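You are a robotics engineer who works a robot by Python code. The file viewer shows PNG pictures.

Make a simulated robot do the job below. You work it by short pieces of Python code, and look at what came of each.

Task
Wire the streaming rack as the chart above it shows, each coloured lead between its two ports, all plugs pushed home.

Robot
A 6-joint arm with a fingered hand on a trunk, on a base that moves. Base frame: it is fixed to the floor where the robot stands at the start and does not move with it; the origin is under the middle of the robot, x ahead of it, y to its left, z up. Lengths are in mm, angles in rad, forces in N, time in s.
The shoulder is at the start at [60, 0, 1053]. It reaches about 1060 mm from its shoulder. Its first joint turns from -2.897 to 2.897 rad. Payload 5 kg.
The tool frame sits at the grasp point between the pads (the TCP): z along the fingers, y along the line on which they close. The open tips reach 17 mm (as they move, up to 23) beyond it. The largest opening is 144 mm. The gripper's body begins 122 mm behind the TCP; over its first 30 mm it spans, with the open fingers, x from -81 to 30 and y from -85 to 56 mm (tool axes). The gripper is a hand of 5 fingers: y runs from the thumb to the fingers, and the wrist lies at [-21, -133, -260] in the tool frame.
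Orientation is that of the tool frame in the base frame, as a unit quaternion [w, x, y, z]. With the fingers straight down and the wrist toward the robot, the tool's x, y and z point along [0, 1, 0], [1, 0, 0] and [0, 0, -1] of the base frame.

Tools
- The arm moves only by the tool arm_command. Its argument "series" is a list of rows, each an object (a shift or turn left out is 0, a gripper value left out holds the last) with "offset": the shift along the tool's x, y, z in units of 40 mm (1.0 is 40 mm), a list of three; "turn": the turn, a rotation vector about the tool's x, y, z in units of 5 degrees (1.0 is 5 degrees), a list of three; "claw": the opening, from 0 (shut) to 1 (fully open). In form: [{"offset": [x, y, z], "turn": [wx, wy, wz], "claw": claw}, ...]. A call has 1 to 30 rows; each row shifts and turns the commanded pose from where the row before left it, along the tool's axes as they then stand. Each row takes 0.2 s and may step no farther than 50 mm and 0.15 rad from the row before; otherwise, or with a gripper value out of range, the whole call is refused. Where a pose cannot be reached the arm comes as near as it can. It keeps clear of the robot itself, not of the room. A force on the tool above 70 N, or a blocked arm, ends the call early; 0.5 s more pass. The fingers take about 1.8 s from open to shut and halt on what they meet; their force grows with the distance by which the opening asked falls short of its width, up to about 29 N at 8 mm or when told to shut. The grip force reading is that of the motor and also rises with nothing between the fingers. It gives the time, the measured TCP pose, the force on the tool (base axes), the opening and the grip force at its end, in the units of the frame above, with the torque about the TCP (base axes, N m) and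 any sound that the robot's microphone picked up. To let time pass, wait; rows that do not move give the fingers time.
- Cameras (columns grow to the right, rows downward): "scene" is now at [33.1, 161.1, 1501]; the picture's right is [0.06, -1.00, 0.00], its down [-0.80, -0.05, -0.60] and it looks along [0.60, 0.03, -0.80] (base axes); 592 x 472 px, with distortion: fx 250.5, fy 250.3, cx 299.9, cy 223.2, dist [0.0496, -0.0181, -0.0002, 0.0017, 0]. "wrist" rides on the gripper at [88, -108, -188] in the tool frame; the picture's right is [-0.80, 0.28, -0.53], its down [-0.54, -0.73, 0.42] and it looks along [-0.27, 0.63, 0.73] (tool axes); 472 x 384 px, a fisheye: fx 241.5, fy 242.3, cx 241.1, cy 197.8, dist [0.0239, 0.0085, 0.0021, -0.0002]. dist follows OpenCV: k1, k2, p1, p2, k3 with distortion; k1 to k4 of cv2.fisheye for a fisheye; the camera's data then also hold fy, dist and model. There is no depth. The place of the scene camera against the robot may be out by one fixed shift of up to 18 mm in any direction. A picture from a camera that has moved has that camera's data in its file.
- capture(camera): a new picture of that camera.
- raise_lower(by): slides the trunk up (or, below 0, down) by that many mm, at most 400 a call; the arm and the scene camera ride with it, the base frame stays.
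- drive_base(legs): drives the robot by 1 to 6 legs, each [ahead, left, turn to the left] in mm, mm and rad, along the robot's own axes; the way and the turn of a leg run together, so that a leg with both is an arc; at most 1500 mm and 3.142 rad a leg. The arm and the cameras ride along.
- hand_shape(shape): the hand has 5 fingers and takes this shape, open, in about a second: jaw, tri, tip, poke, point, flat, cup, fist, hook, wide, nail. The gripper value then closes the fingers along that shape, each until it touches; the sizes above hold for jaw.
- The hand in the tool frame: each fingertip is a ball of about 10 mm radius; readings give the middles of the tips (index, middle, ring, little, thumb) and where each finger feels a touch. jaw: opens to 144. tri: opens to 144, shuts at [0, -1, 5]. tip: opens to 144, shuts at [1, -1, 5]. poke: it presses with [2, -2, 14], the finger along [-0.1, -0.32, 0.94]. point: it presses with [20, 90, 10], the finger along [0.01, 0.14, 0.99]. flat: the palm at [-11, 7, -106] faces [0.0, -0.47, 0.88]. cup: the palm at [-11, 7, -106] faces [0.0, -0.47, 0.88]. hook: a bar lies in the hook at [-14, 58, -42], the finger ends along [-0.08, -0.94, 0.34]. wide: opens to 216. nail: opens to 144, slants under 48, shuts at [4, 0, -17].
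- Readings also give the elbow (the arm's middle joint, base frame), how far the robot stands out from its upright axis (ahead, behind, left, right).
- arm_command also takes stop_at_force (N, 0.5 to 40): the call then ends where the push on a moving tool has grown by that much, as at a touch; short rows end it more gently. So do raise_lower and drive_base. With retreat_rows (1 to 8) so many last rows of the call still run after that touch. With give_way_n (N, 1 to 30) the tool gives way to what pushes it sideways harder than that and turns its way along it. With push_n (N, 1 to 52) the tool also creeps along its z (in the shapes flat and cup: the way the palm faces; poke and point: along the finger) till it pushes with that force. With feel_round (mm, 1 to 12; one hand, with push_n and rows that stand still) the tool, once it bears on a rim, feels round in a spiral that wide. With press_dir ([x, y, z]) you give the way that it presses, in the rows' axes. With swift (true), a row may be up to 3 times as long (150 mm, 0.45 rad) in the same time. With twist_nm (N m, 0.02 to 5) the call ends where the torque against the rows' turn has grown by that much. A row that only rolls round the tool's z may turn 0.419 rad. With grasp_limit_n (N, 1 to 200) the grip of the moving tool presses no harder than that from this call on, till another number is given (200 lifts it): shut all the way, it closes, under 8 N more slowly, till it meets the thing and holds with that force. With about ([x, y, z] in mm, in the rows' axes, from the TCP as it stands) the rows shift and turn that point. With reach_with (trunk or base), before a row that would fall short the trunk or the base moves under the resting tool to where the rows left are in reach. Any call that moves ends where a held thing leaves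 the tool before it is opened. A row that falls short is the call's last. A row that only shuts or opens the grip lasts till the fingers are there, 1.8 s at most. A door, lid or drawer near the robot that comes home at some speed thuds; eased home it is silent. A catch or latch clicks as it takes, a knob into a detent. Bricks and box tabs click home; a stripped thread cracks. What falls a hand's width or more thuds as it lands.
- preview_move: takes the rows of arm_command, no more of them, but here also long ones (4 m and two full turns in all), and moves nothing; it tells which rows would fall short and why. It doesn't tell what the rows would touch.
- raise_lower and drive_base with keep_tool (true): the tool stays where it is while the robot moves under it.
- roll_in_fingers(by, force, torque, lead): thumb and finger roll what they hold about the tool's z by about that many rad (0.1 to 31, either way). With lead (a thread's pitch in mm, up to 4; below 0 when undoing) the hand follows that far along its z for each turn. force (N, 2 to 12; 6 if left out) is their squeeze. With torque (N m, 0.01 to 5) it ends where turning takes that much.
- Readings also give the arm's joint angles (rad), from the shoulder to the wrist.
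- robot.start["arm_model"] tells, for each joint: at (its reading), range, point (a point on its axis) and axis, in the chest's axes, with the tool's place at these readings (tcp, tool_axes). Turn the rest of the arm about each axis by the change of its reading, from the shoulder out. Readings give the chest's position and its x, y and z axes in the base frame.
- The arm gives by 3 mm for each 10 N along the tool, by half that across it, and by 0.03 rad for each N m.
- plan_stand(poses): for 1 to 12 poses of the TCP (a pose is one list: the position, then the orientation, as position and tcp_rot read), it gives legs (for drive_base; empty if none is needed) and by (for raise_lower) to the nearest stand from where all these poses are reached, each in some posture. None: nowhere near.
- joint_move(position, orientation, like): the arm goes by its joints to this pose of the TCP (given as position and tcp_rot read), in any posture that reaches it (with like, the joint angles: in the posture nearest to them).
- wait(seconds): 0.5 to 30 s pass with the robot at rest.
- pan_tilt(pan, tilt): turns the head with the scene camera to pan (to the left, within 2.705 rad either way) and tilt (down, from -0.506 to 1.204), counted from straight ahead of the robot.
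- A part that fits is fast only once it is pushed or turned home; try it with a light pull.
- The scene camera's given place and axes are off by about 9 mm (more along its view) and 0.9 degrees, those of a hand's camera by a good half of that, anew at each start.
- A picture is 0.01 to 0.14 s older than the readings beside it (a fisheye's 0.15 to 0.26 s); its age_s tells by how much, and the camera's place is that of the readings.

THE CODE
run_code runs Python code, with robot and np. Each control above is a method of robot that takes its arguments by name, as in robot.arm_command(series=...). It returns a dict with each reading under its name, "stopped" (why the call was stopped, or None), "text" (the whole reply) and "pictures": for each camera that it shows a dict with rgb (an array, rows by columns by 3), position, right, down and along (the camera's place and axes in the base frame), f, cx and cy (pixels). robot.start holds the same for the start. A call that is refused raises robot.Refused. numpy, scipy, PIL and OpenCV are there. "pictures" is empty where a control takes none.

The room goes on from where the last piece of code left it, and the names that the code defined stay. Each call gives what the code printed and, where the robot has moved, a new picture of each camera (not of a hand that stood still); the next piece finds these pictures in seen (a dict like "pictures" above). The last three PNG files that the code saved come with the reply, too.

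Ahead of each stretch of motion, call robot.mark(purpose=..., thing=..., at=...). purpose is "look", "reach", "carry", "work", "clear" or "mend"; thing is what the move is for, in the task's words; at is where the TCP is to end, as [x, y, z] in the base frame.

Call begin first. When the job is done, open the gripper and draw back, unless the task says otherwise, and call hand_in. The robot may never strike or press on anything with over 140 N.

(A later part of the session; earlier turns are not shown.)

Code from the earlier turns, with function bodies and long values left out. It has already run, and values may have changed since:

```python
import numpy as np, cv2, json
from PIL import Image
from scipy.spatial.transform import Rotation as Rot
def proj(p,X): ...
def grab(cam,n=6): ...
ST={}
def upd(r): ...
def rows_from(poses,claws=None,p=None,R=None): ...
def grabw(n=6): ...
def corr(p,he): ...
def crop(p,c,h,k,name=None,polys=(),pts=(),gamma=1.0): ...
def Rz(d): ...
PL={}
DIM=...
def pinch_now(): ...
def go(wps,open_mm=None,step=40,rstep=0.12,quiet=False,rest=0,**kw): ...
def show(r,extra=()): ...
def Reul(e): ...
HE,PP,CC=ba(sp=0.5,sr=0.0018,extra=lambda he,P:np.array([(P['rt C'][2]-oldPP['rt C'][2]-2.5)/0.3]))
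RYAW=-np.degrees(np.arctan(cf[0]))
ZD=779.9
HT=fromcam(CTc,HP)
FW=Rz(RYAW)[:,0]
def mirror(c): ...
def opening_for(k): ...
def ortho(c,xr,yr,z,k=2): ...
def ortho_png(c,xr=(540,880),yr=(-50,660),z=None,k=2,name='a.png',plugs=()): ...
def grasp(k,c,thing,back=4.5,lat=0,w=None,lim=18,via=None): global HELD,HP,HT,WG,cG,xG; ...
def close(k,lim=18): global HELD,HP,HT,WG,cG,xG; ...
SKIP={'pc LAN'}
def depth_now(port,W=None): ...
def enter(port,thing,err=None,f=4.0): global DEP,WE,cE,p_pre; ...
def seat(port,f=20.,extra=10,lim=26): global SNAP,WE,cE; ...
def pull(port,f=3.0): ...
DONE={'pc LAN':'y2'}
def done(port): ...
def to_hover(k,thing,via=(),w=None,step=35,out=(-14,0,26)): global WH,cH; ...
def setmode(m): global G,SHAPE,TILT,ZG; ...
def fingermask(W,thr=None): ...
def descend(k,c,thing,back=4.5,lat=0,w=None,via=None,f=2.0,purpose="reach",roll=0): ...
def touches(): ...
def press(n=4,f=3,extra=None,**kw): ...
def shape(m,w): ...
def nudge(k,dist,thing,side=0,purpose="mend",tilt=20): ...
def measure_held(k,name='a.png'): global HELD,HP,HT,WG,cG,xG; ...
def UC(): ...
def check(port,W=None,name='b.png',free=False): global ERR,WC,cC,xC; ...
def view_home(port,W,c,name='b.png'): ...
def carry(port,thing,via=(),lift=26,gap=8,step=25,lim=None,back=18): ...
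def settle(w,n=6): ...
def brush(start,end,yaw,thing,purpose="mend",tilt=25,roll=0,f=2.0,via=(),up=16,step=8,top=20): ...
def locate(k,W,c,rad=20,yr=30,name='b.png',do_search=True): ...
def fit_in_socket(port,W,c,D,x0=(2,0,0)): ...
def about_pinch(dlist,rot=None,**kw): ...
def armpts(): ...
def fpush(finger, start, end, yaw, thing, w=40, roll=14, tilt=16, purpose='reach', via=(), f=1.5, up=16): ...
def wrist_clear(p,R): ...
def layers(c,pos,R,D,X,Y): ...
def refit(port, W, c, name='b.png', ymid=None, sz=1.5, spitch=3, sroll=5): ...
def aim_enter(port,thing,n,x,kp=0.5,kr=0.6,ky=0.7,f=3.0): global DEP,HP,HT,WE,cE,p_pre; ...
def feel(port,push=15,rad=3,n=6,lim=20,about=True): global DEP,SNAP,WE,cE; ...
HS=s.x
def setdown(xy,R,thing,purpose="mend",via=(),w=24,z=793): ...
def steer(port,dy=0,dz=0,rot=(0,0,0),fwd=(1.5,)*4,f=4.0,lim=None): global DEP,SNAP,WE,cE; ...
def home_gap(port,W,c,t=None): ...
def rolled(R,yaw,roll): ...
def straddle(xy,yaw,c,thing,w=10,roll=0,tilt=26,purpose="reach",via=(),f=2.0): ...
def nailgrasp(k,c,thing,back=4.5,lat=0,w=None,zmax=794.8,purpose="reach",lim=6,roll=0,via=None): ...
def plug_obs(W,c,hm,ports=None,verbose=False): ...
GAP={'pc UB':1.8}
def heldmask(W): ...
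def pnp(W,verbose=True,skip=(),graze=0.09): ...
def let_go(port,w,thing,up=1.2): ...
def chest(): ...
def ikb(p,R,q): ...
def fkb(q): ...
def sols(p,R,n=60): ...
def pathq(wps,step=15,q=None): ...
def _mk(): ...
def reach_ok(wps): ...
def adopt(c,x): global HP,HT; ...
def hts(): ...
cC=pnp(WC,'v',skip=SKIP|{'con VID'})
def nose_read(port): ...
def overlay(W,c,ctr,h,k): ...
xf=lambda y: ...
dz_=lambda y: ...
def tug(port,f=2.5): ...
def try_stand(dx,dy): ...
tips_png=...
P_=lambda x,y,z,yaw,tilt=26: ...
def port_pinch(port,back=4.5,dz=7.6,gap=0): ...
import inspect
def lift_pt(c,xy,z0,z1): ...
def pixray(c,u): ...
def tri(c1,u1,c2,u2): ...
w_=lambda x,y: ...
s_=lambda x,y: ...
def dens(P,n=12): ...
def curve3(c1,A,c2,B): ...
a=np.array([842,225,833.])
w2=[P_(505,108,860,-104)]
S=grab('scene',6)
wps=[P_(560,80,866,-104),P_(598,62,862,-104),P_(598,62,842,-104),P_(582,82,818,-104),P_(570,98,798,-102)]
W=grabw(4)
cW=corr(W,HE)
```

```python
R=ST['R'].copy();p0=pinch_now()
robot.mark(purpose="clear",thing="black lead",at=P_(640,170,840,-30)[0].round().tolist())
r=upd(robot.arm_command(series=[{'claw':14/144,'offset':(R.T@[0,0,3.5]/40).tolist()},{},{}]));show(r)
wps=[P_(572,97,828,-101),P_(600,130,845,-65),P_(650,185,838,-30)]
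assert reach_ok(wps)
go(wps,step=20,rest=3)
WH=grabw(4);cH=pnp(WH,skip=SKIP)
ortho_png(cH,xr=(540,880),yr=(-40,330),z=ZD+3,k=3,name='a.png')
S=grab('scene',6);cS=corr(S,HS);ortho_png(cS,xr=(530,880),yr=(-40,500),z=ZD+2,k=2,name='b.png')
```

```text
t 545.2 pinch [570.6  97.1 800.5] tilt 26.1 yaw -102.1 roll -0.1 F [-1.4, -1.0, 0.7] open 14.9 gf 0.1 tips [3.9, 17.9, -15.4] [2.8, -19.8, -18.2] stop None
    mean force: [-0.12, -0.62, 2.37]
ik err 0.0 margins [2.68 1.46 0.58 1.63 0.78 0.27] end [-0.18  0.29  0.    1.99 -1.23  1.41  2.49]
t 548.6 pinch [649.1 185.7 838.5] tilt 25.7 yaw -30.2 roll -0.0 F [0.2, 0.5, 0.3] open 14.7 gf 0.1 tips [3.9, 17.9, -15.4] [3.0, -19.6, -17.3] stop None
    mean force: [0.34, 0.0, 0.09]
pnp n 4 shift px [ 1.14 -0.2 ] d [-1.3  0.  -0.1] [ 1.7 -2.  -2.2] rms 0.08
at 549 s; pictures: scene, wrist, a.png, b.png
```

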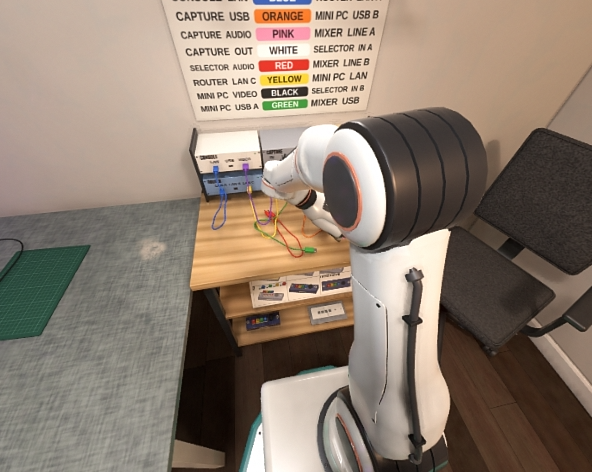

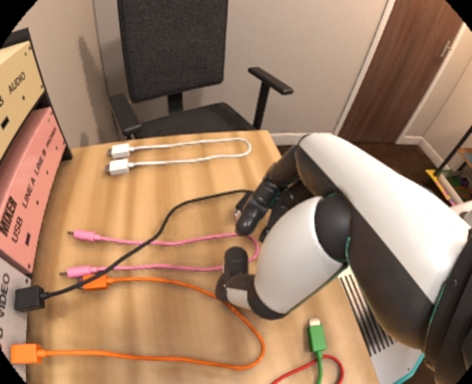

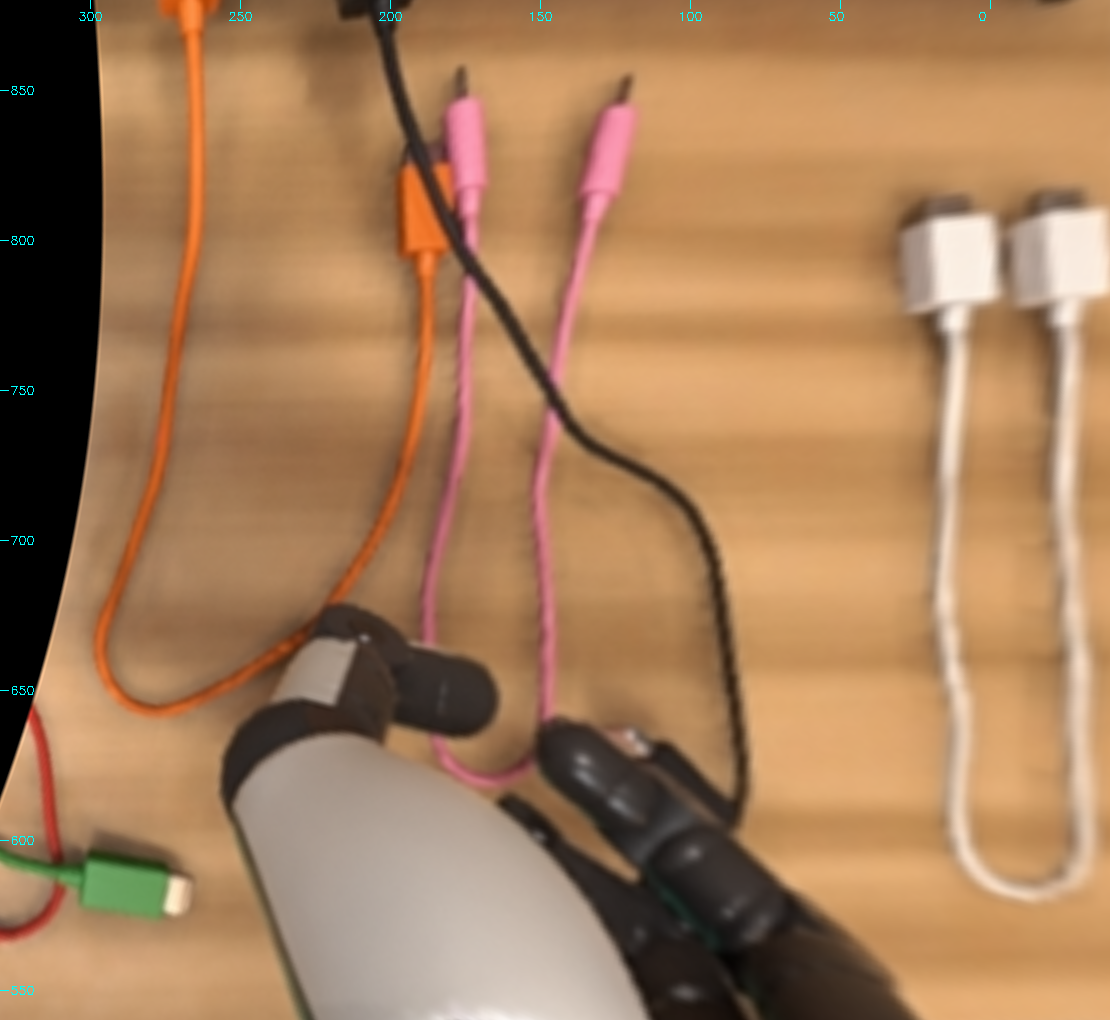

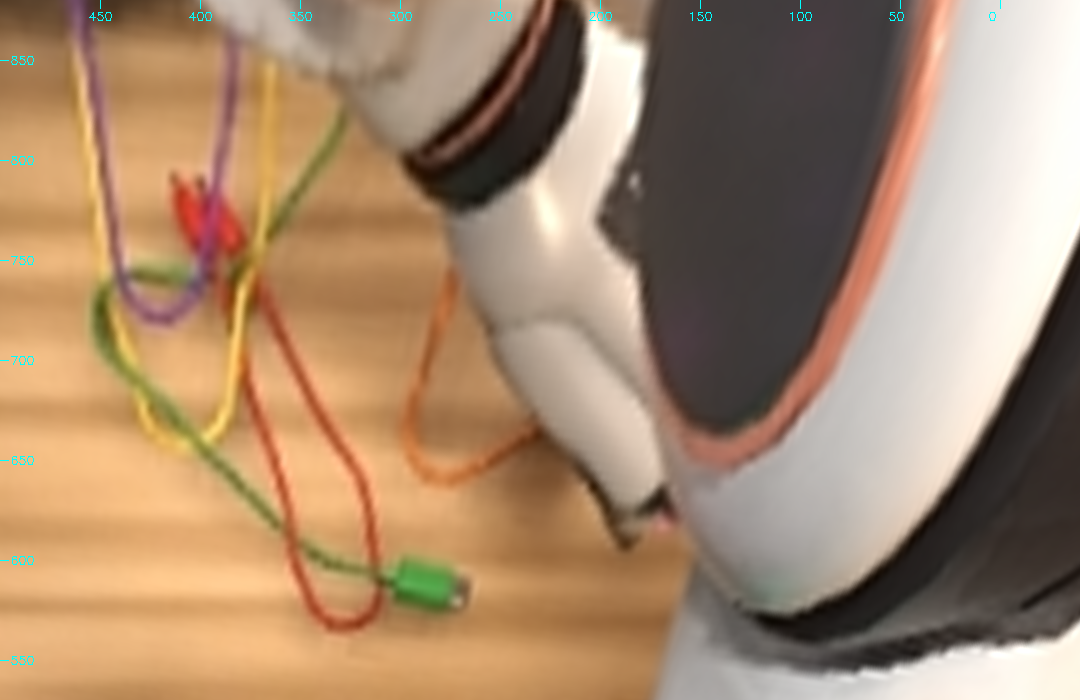

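```python
ortho_png(cH,xr=(650,730),yr=(175,255),z=ZD+2,k=10,name='c.png')
o,X,Y,_=ortho(cH,(683,687),(200,230),ZD+2,4);sc=(o[...,0]-o[...,2]).mean(0)-0.6*o[...,1].mean(0);w_=np.clip(sc-np.percentile(sc,70),0,None);yy=(np.ravel(Y)[:len(sc)] if np.ndim(Y)==1 else Y[0])
yc=(yy*w_).sum()/w_.sum();print(yc)
assert 207<yc<219
straddle((685,yc),-33,cH,"orange lead",w=13,roll=0.5,f=2.8,via=[P_(675,205,820,-32)])
r=press(5,f=3.5,extra={'claw':0},grasp_limit_n=6);touches()
robot.mark(purpose="carry",thing="orange lead",at=P_(595,255,796,-30)[0].round().tolist())
wps=[P_(682,yc+2,801,-33),P_(640,238,803,-32),P_(597,255,798,-30)]
assert reach_ok(wps)
go(wps,step=14,rest=2)
W=grabw(4);cW=pnp(W,skip=SKIP);ortho_png(cW,xr=(560,880),yr=(60,380),z=ZD+4,k=3,name='a.png')
```

```text
214.68711552073177
ik err 0.0 margins [2.64 1.58 0.63 1.64 1.42 0.44] end [-0.22  0.48  0.    1.84 -1.2   1.43  2.56]
t 552.4 pinch [685.2 213.4 791.7] tilt 26.3 yaw -33.0 roll -0.8 F [0.1, 0.1, 1.5] open 14.3 gf 0.0 tips [3.9, 17.9, -15.4] [3.0, -18.6, -18.6] stop stopped in row 11: the force on the tool changed by as much as was asked; the commanded pose now lies on the row's line, as far along as the tool got
    touch: [-, -, -, -, [-2.0, -8.8, -6.3]]
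    stopped in row 11: the force on the tool changed by as much as was asked; the commanded pose now lies on the row's line, as far along as the tool got
   thumb [690.2 220.4 779.8]
t 554.3 pinch [684.3 212.4 789.9] tilt 26.3 yaw -33.0 roll -0.8 F [-1.9, 0.8, 2.0] open 0.0 gf 6.5 tips [5.8, 6.8, -15.5] [4.1, -9.8, -18.2] stop None
    mean force: [-0.52, 0.26, 2.07]
    torque: [0.06, 0.02, 0.03]
    touch: [-, -, -, -, [-1.9, -6.0, -7.6]]
   thumb [687.4 217.3 779.2]
ik err 0.0 margins [2.5  1.62 0.45 1.66 1.41 0.33] end [-0.36  0.29  0.    2.12 -1.18  1.42  2.67]
t 557.0 pinch [597.4 255.7 797.9] tilt 25.6 yaw -30.1 roll -0.1 F [1.8, -1.1, 0.5] open 0.0 gf 6.4 tips [5.7, 6.7, -15.2] [3.9, -11.0, -17.9] stop None
    mean force: [1.55, -0.25, -0.24]
pnp: too few
at 557 s; pictures: scene, wrist, c.png, a.png
```

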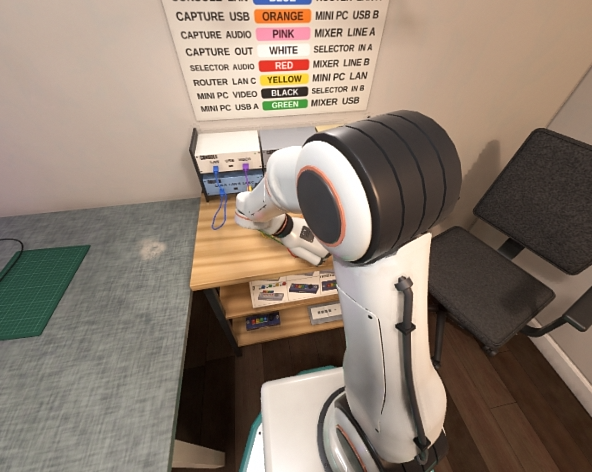

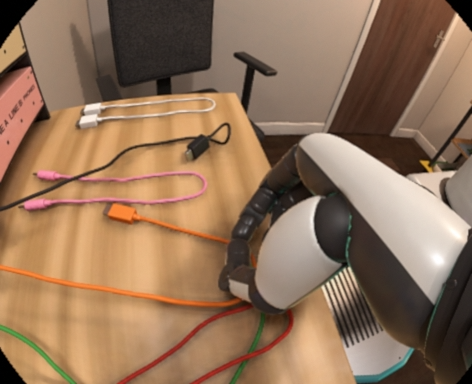

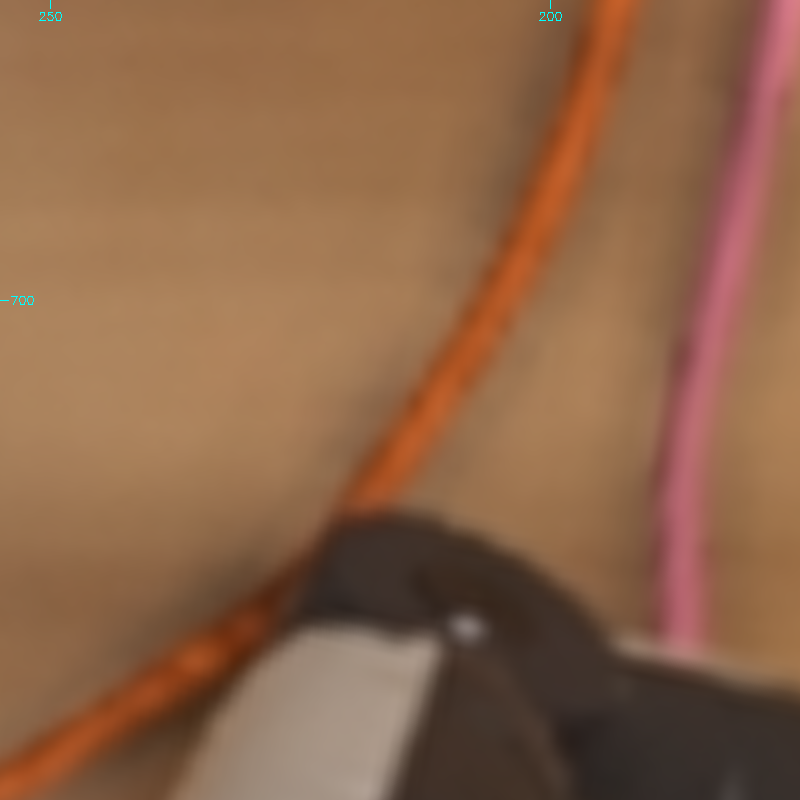

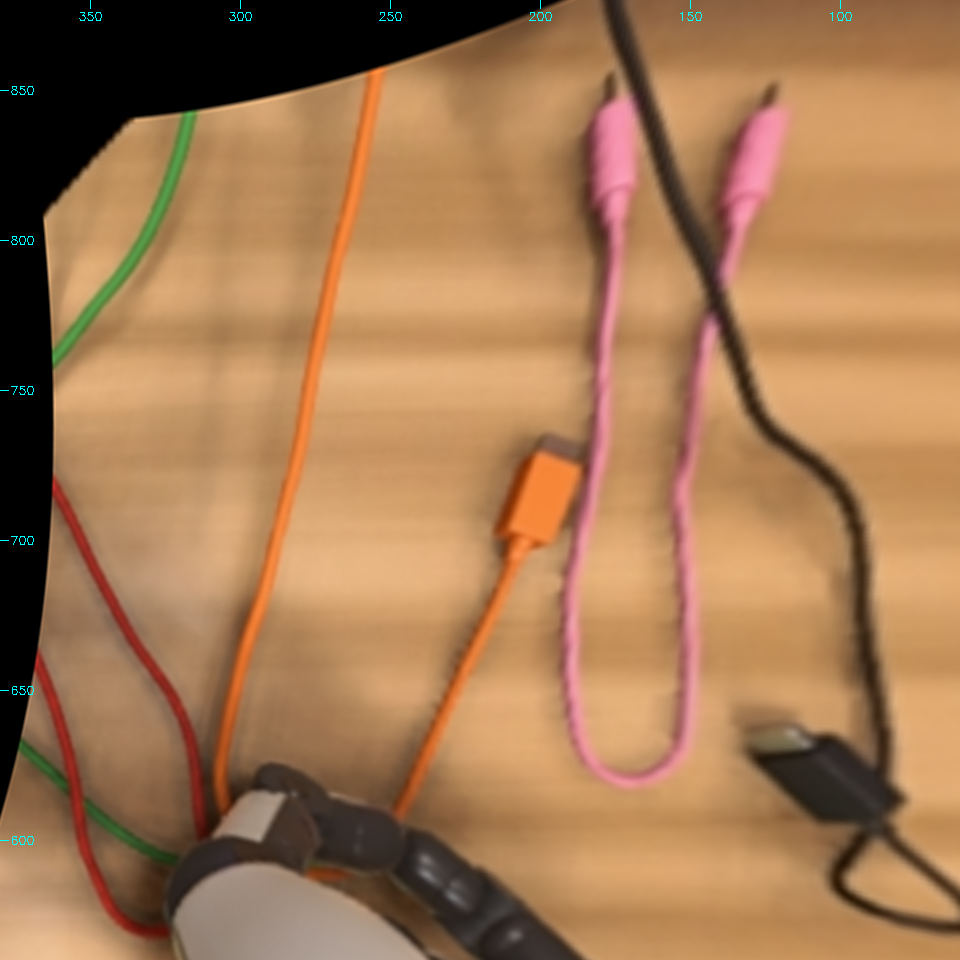

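```python
wps=[P_(603,262,808,-20),P_(612,285,810,5),P_(612,290,803,10)]
assert reach_ok(wps)
robot.mark(purpose="carry",thing="orange lead",at=wps[-1][0].round().tolist())
go(wps,step=12,rest=2)
W=grabw(4);cW=pnp(W,skip=SKIP);ortho_png(cW,xr=(560,880),yr=(60,380),z=ZD+4,k=3,name='a.png')
```

```text
ik err 0.0 margins [2.48 1.52 0.16 1.44 1.49 0.36] end [-0.35  0.05  0.    2.41 -1.42  0.92  2.59]
t 559.3 pinch [612.1 289.7 803.5] tilt 25.8 yaw 10.3 roll 0.4 F [-0.3, -0.1, -0.4] open 0.0 gf 3.2 tips [4.5, 7.5, -14.9] [5.1, -9.6, -16.8] stop None
    mean force: [-0.06, -0.01, 0.23]
    heard: pop
pnp n 8 shift px [0.21 1.32] d [-0.1 -2.  -0.3] [ 0.1 -1.6  0.5] rms 0.08
at 559 s; pictures: scene, wrist, a.png
```

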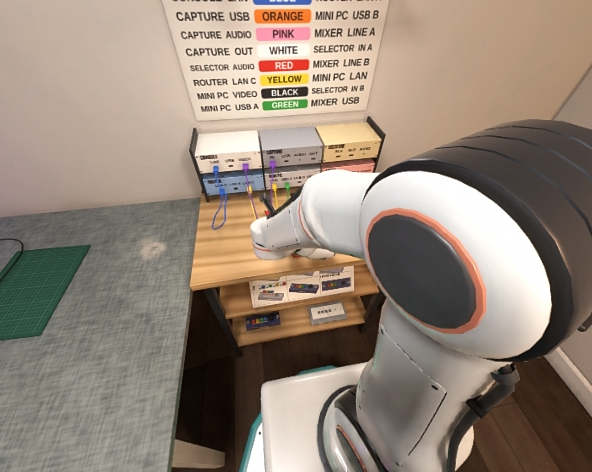

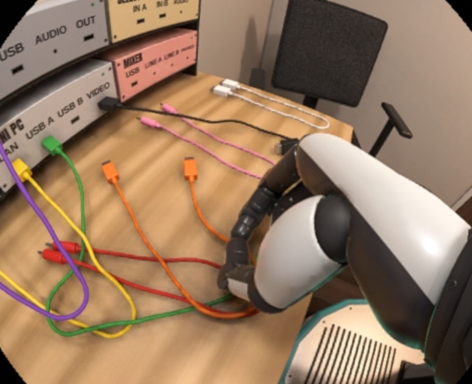

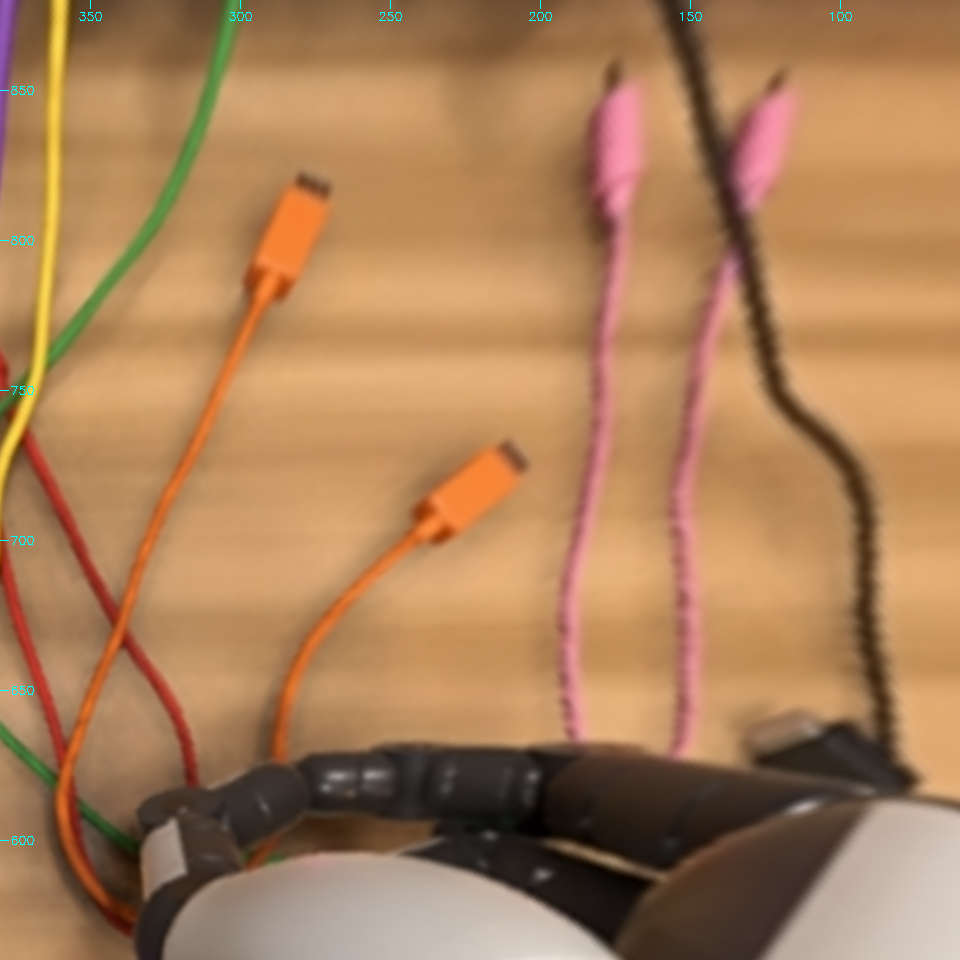

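```python
DONE.pop('pc UB');SKIP.discard('pc UB');GAP.pop('pc UB',None)
wps=[P_(600,288,812,8),P_(558,283,810,-4),P_(558,283,803,-4)]
assert reach_ok(wps)
robot.mark(purpose="mend",thing="orange lead",at=wps[-1][0].round().tolist())
go(wps,step=12,rest=2)
W=grabw(4);cW=pnp(W,skip=SKIP);ortho_png(cW,xr=(540,880),yr=(80,420),z=ZD+4,k=3,name='a.png')
```

```text
ik err 0.0 margins [2.41 1.48 0.13 1.48 1.71 0.35] end [-0.45  0.02  0.    2.44 -1.31  1.15  2.65]
t 561.7 pinch [557.9 283.8 802.8] tilt 26.4 yaw -4.1 roll -0.2 F [-0.5, 0.0, -0.2] open 0.0 gf 3.3 tips [4.5, 7.5, -14.9] [4.0, -9.9, -17.2] stop None
    mean force: [-0.06, -0.19, 0.03]
pnp n 7 shift px [-0.02 -0.55] d [-0.2  0.1  0.4] [-0.9  0.1 -0.7] rms 0.05
at 562 s; pictures: scene, wrist, a.png
```

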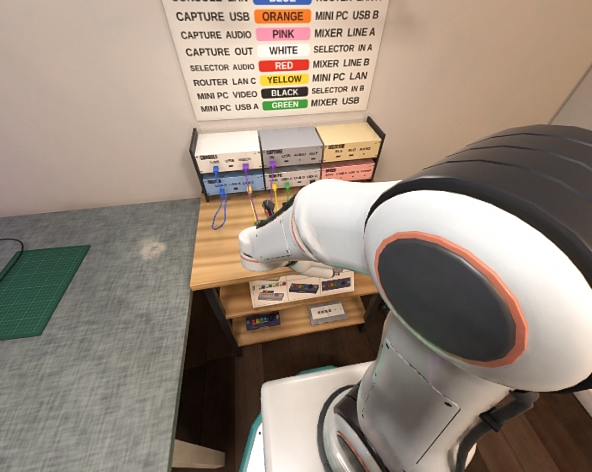

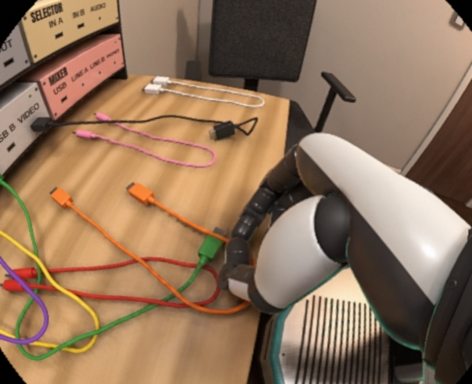

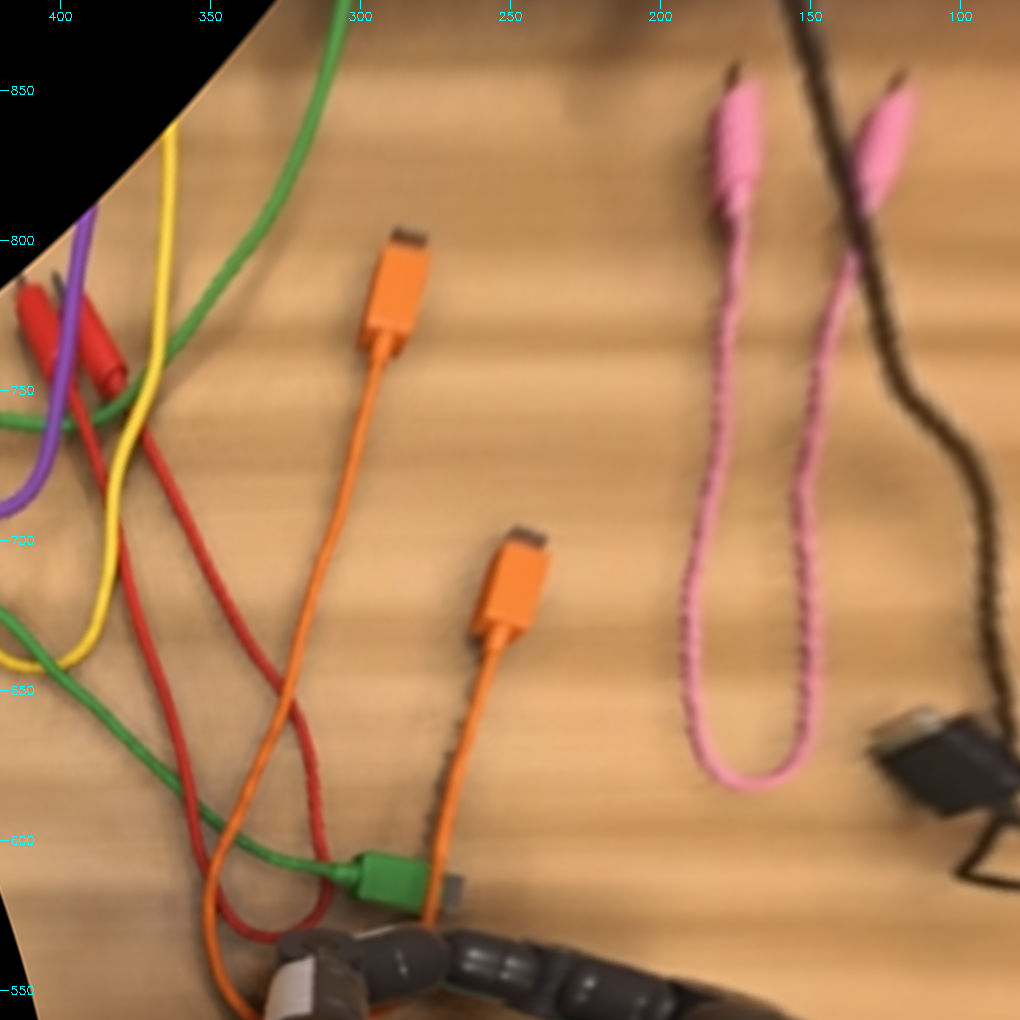

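```python
PL['o1']={'pos':np.array([780.,290,ZD+4]),'yaw':-14.};PL['o2']={'pos':np.array([682.,250,ZD+4]),'yaw':-19.}
robot.mark(purpose="clear",thing="orange lead",at=P_(560,283,835,-4)[0].round().tolist())
r=upd(robot.arm_command(series=[{'claw':22/144},{}]))
go([P_(558,283,822,-4),P_(566,283,845,-5)],step=14,rest=2)
W=grabw(3);crop(W,UC(),(110,90),4,'a.png',gamma=.8)
```

```text
t 564.6 pinch [566.2 283.3 846.6] tilt 25.9 yaw -4.9 roll 0.2 F [0.5, -0.4, 0.2] open 20.8 gf 0.1 tips [4.6, 21.8, -15.6] [3.1, -21.6, -17.8] stop None
    mean force: [0.28, 0.4, 0.18]
at 565 s; pictures: scene, wrist, a.png
```

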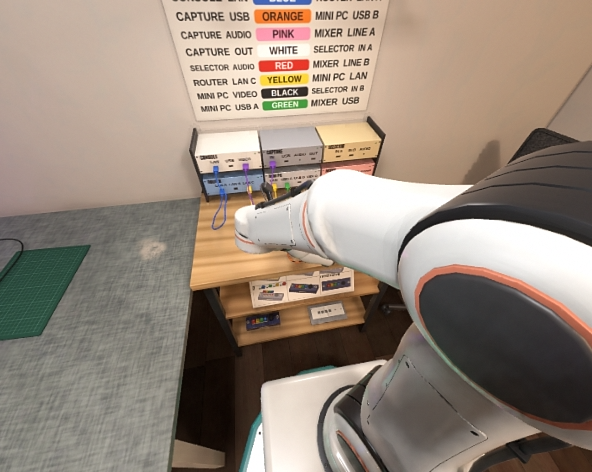

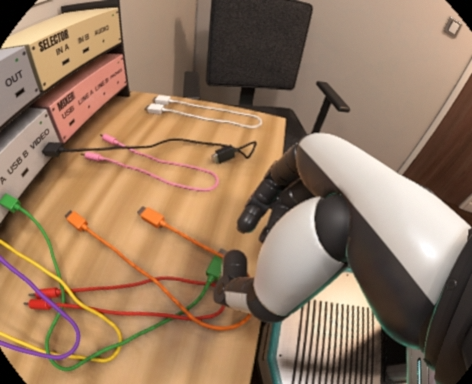

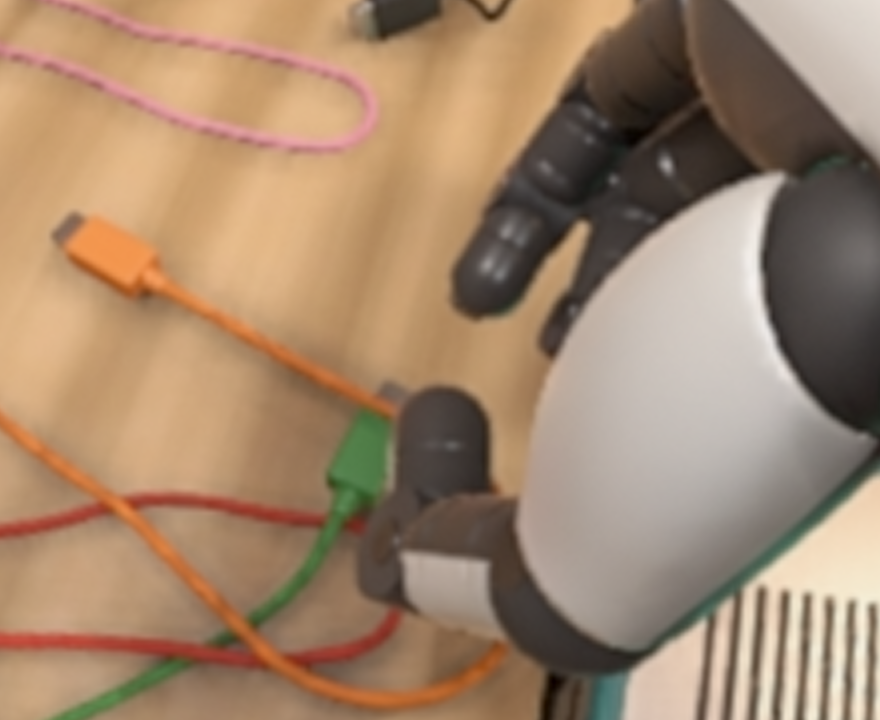

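```python
to_hover('o1',"orange lead's plug",via=[P_(680,285,845,-10)],out=None)
locate('o1',WH,cH,12,20);print(PL['o1'], 'opening_for' in globals())
tips_png(WH,cH,h=70,k=6)
```

```text
ik err 0.0 margins [2.44 1.48 0.26 1.59 1.51 0.52] end [-0.33  0.51  0.    1.72 -1.25  1.35  2.39]
t 566.7 pinch [756.  295.6 811.9] tilt 25.7 yaw -14.4 roll 0.0 F [0.3, -0.5, -0.1] open 20.8 gf 0.1 tips [4.6, 21.8, -15.6] [3.1, -21.6, -17.8] stop None
    mean force: [0.33, -0.04, 0.03]
pnp n 12 shift px [1.25 1.49] d [-1.2 -1.5  0.3] [ 3.  -0.9 -2.3] rms 0.08
search o1 score 0.66 [781. 288. -10.]
o1 [780.3 289.1 783.9 -13.1] moved [-0.7  1.1 -0.  -3.1] rms 3.1
{'pos': array([780.33676327, 289.11588474, 783.89825395]), 'yaw': np.float64(-13.07508406176884)} True
pinch by cam [757.4 295.7 812.7] picture centre 757 296
at 567 s; pictures: scene, wrist, b.png, a.png
```

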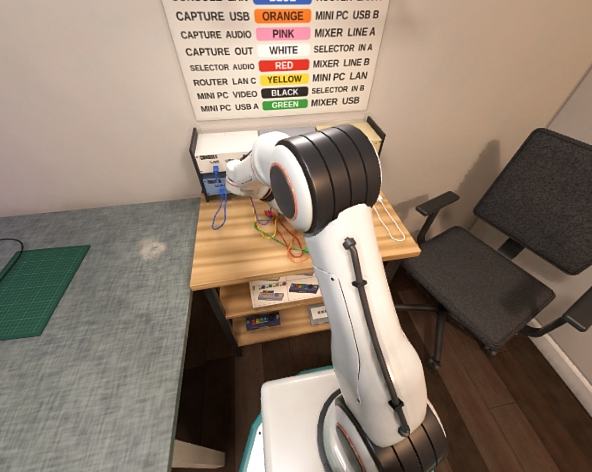

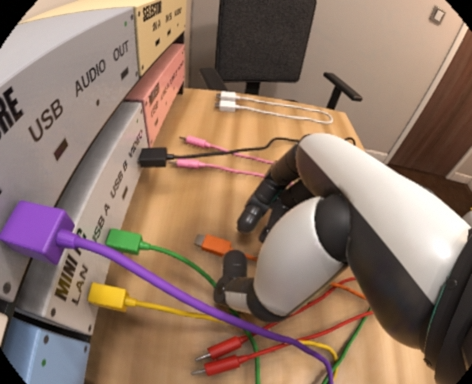

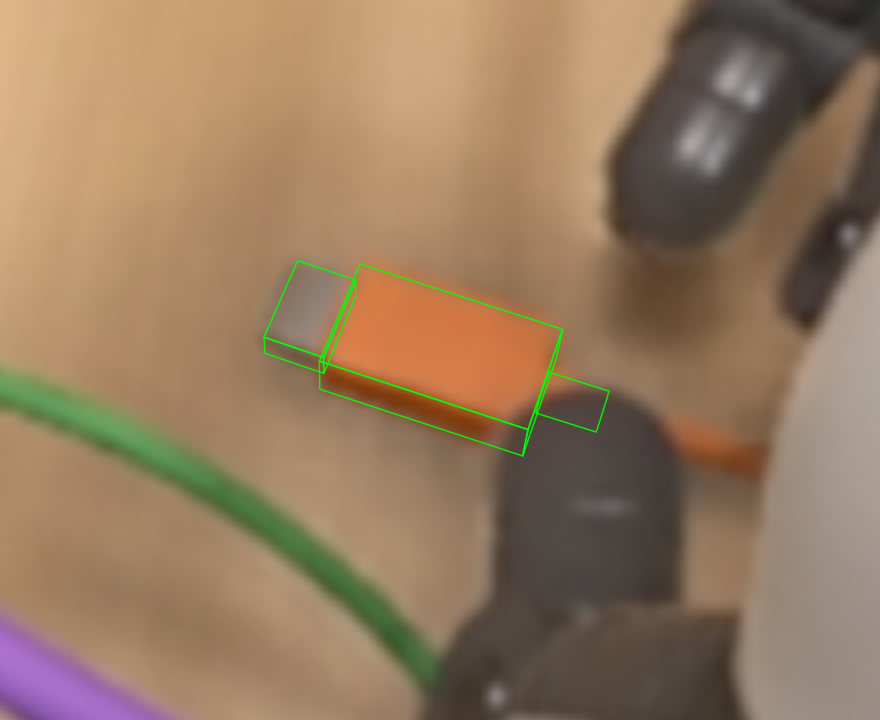

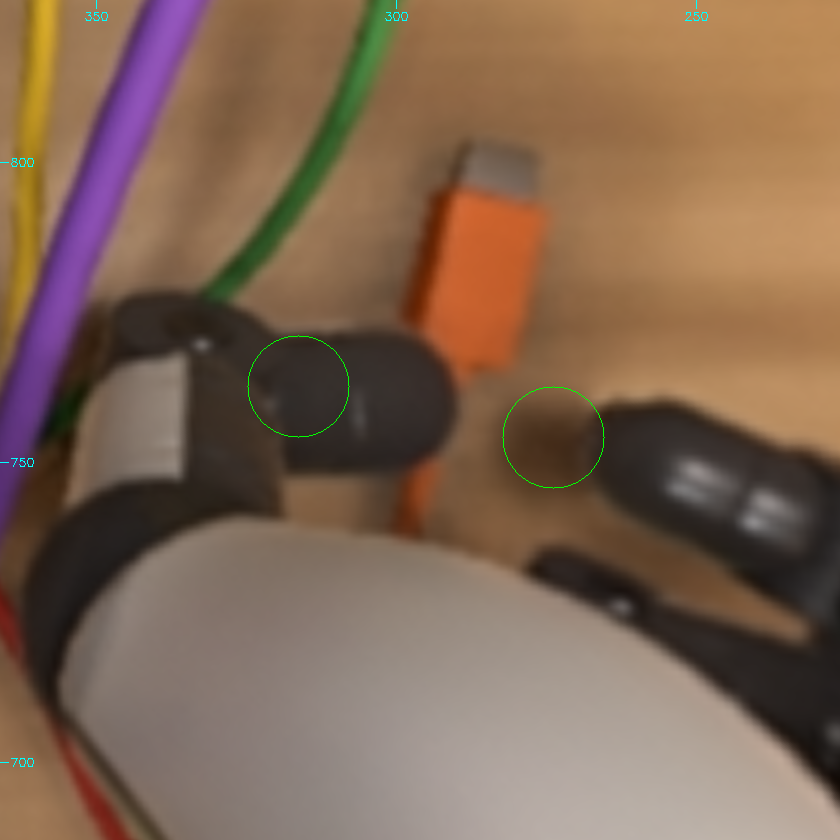

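```python
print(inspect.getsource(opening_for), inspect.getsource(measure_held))
ok=nailgrasp('o1',cH,"orange lead's plug",back=4.8,w=22,roll=1.5);print(ok,hts())
```

```text
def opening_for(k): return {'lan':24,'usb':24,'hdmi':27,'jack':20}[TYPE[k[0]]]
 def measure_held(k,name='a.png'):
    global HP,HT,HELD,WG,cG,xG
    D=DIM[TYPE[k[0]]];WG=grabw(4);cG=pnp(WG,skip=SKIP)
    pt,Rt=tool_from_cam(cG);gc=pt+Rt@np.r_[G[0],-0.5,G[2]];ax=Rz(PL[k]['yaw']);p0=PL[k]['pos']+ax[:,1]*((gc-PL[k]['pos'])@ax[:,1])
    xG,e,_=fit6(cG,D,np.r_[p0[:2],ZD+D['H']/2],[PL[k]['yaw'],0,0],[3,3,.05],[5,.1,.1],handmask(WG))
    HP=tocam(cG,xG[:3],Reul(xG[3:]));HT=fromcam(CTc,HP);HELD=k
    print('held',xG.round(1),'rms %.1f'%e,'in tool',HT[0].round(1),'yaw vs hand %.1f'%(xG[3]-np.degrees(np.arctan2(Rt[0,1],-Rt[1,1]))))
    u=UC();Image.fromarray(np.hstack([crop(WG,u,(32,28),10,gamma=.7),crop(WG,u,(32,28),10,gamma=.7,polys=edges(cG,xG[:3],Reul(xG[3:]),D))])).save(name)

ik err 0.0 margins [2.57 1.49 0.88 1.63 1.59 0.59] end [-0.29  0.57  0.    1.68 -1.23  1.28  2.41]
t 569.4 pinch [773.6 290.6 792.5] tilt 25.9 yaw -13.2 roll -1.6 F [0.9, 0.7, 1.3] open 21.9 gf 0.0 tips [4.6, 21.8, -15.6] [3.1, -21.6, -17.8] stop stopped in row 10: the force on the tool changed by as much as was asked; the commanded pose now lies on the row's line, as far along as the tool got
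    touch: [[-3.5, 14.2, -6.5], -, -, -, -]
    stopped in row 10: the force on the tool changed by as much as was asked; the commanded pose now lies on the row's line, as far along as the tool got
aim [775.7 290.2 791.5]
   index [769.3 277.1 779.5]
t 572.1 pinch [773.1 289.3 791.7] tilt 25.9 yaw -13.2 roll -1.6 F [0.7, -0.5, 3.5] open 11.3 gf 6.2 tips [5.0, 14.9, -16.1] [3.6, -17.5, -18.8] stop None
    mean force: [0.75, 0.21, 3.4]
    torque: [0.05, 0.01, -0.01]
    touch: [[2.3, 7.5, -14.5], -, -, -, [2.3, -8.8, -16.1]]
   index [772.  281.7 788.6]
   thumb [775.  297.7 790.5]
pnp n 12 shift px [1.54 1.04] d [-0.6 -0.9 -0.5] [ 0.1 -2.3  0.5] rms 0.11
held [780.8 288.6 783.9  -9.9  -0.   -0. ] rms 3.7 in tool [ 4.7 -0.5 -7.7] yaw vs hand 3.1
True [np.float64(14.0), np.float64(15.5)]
at 572 s; pictures: scene, wrist, c.png
```

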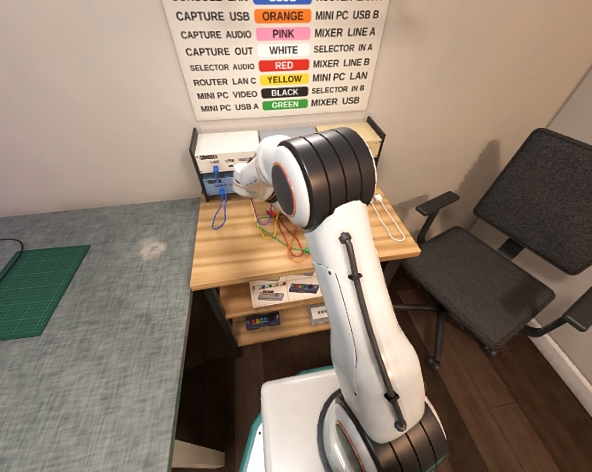

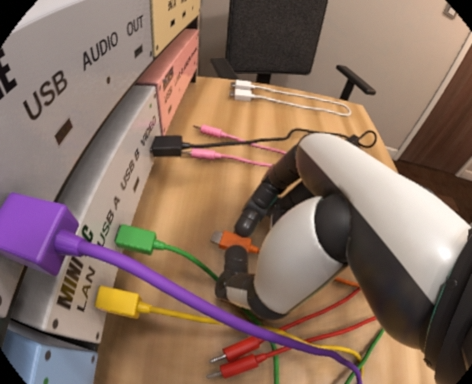

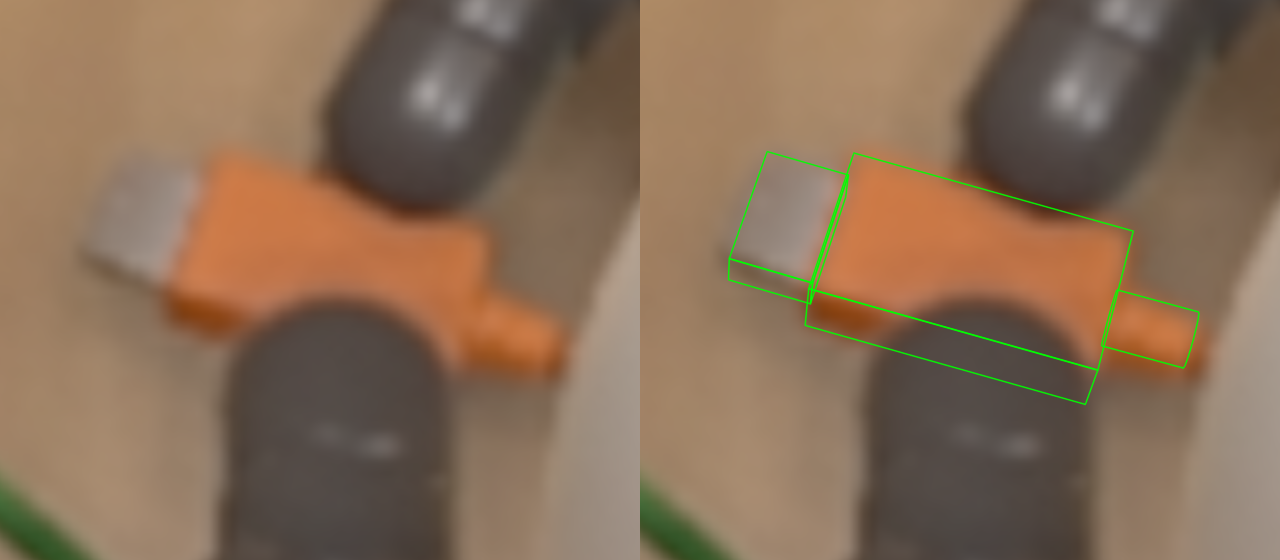

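```python
carry('pc UB',"orange lead's plug to Mini PC USB B",via=[P_(785,278,848,-5)],lift=24,gap=14,lim=7,back=14,step=25);print(hts(),nose_read('pc UB').round(1));touches()
```

```text
ik err 0.0 margins [2.57 1.53 0.86 1.61 1.56 0.64] end [-0.21  0.53  0.    1.6  -1.21  1.15  2.18]
t 574.2 pinch [831.  272.  839.7] tilt 26.1 yaw -1.8 roll -1.6 F [-0.2, -0.9, 0.0] open 10.8 gf 7.2 tips [4.9, 13.3, -15.8] [3.3, -18.3, -18.0] stop None
    mean force: [0.29, 0.14, 0.02]
    touch: [[2.5, 7.2, -14.1], -, -, -, [2.3, -9.5, -14.8]]
pnp n 7 shift px [1.77 1.3 ] d [-1.8 -1.2 -0.1] [ 1.  -0.5 -0.2] rms 0.16
nose rigid [-11.9   1.5  -0.2] [0.3 0.2 0. ]  refit [-11.8   2.5  -0.2] [ 2.4  0.1 -0.2] rms 4.8
[np.float64(13.8), np.float64(14.3)] [-13.1   0.5  -1.4]
   index [831.7 264.5 836.4]
   thumb [831.7 281.2 837.4]
at 574 s; pictures: scene, wrist, b.png
```

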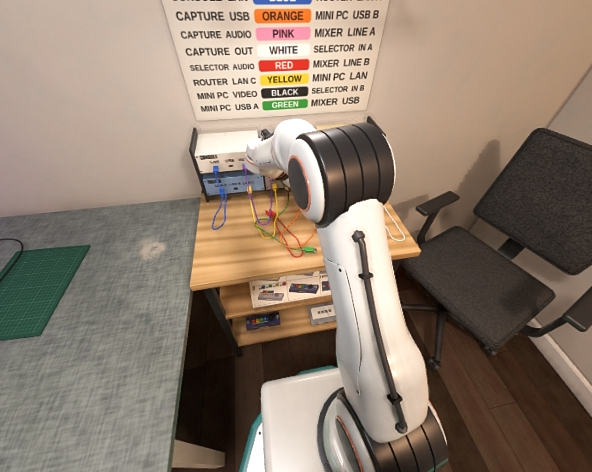

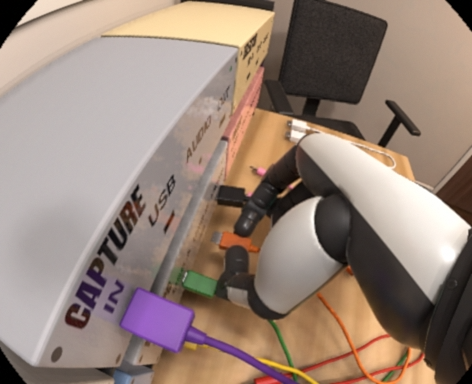

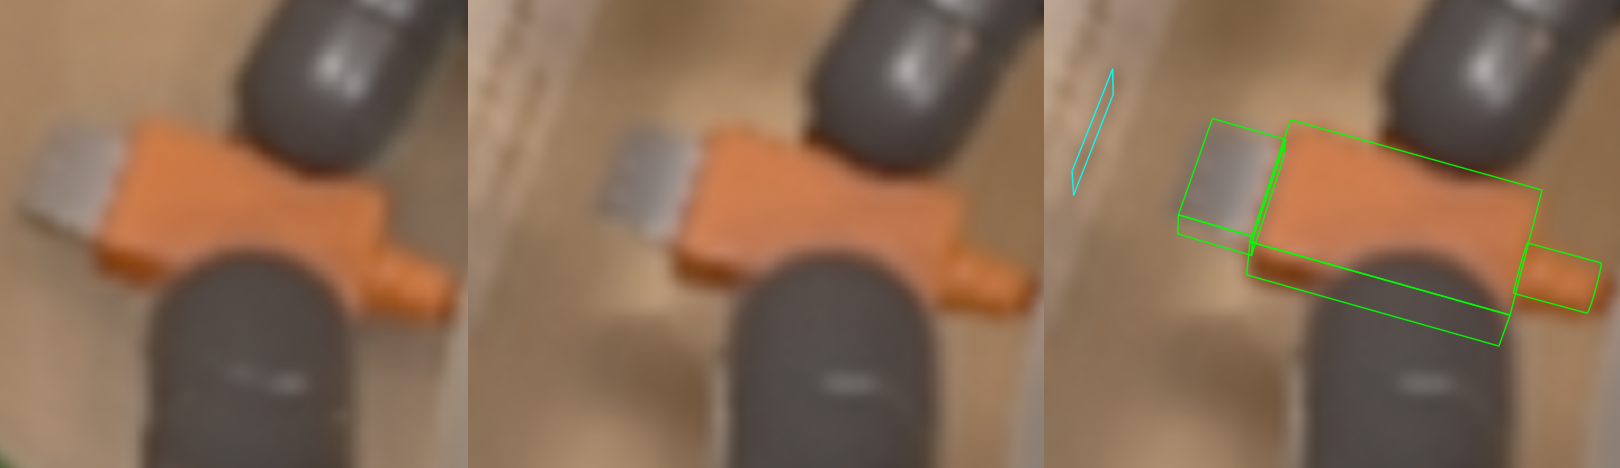

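```python
adopt(cC,xC);print(nose_read('pc UB').round(1))
robot.mark(purpose="work",thing="orange plug into Mini PC USB B",at=(ST['p']+FW*21).round().tolist())
steer('pc UB',dy=-1.9,dz=0.5,rot=(-2.2,0,0),fwd=(2.5,3,2,1,.01,.01,.01),f=4.5);print(nose_read('pc UB').round(1),hts());touches()
```

```text
[-13.    1.5  -1.4]
t 575.6 pinch [837.3 272.3 840.5] tilt 26.3 yaw -4.1 roll -1.7 F [-0.4, 1.0, 1.5] open 10.7 gf 6.9 tips [4.9, 13.3, -15.8] [3.3, -18.3, -18.0] stop stopped in row 4: the force on the tool changed by as much as was asked; the commanded pose now lies on the row's line, as far along as the tool got
    torque: [-0.05, 0.01, -0.05]
    touch: [[3.1, 7.5, -12.7], -, -, -, [1.9, -9.2, -15.4]]
    stopped in row 4: the force on the tool changed by as much as was asked; the commanded pose now lies on the row's line, as far along as the tool got
nose [-5.9  0.7  0.1] snap False
[-6.6  0.6 -0.4] [np.float64(12.8), np.float64(14.7)]
   index [838.9 264.5 836.2]
   thumb [837.8 281.2 838.6]
at 577 s; pictures: scene, wrist, b.png
```

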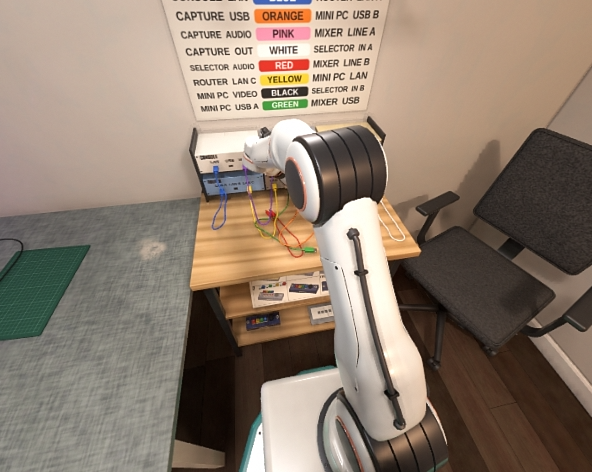

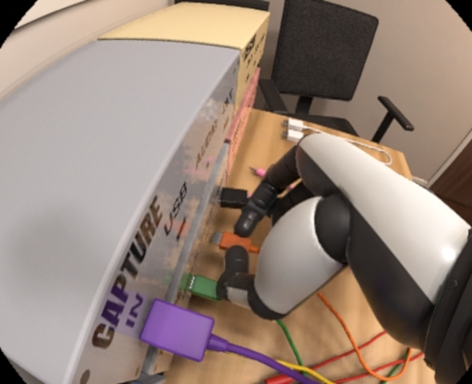

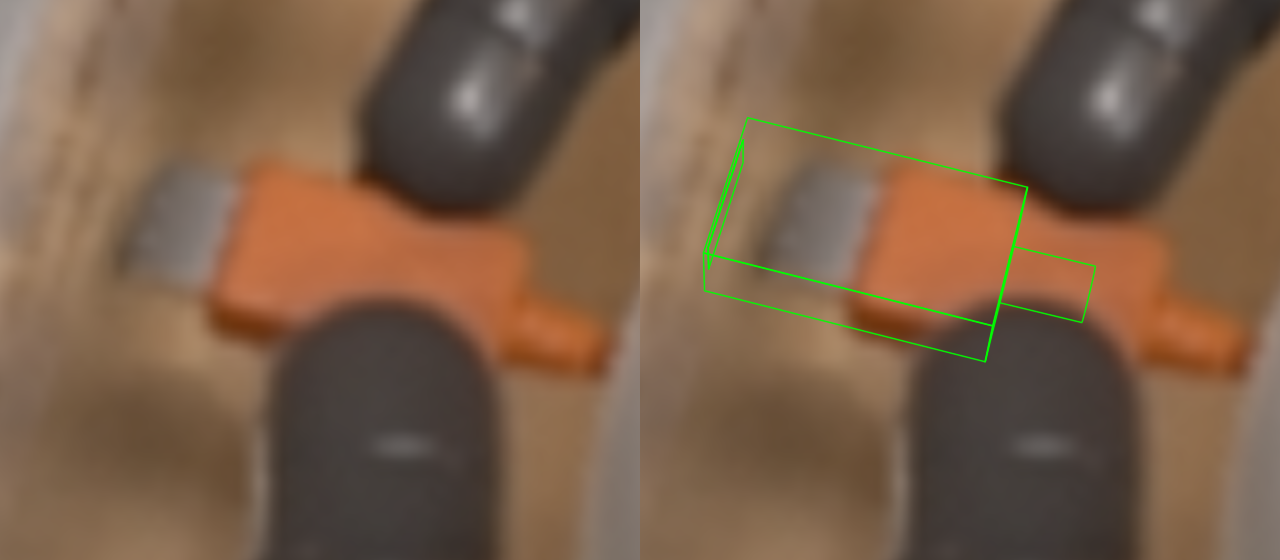

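```python
R_=ST['R'].copy()
D=DIM['usb'];nose_t=HT[0]+HT[1][:,0]*(D['L']/2+D['l']);N=ST['p']+R_@nose_t
print(Reul([0,4,0])@[1,0,0], Reul([0,0,-1])@[0,1,0])
R2=Rz(RYAW)@Rot.from_euler('y',4,degrees=True).as_matrix()@Rot.from_euler('x',-0.8,degrees=True).as_matrix()@Rz(RYAW).T@R_
pts=[N+[0,-0.4,1.8],N+[2.0,-0.6,2.4],N+[4.0,-0.6,2.2]]
r=upd(robot.arm_command(series=rows_from([(q-R2@nose_t,R2) for q in pts])+[{},{}],stop_at_force=6));show(r,('torque',));touches()
DEP,WE,cE=depth_now('pc UB');print(DEP.round(1),nose_read('pc UB').round(1),hts());view_home('pc UB',WE,cE)
```

```text
[0.99756405 0.         0.06975647] [ 0.          0.9998477  -0.01745241]
t 577.8 pinch [840.3 269.4 845.6] tilt 22.2 yaw -4.1 roll -0.6 F [-0.1, 0.1, 0.7] open 10.7 gf 6.5 tips [4.9, 13.3, -15.8] [3.3, -18.3, -18.0] stop None
    mean force: [-0.3, -0.33, 0.08]
    torque: [-0.01, -0.02, 0.01]
    touch: [[2.8, 7.4, -13.3], -, -, -, [2.6, -8.2, -14.9]]
   index [841.1 261.7 841.7]
   thumb [841.4 277.3 843.3]
[-3.1 -0.9  1.8] [-4.2 -2.4  2.6] [np.float64(13.2), np.float64(14.5)]
at 578 s; pictures: scene, wrist, b.png
```

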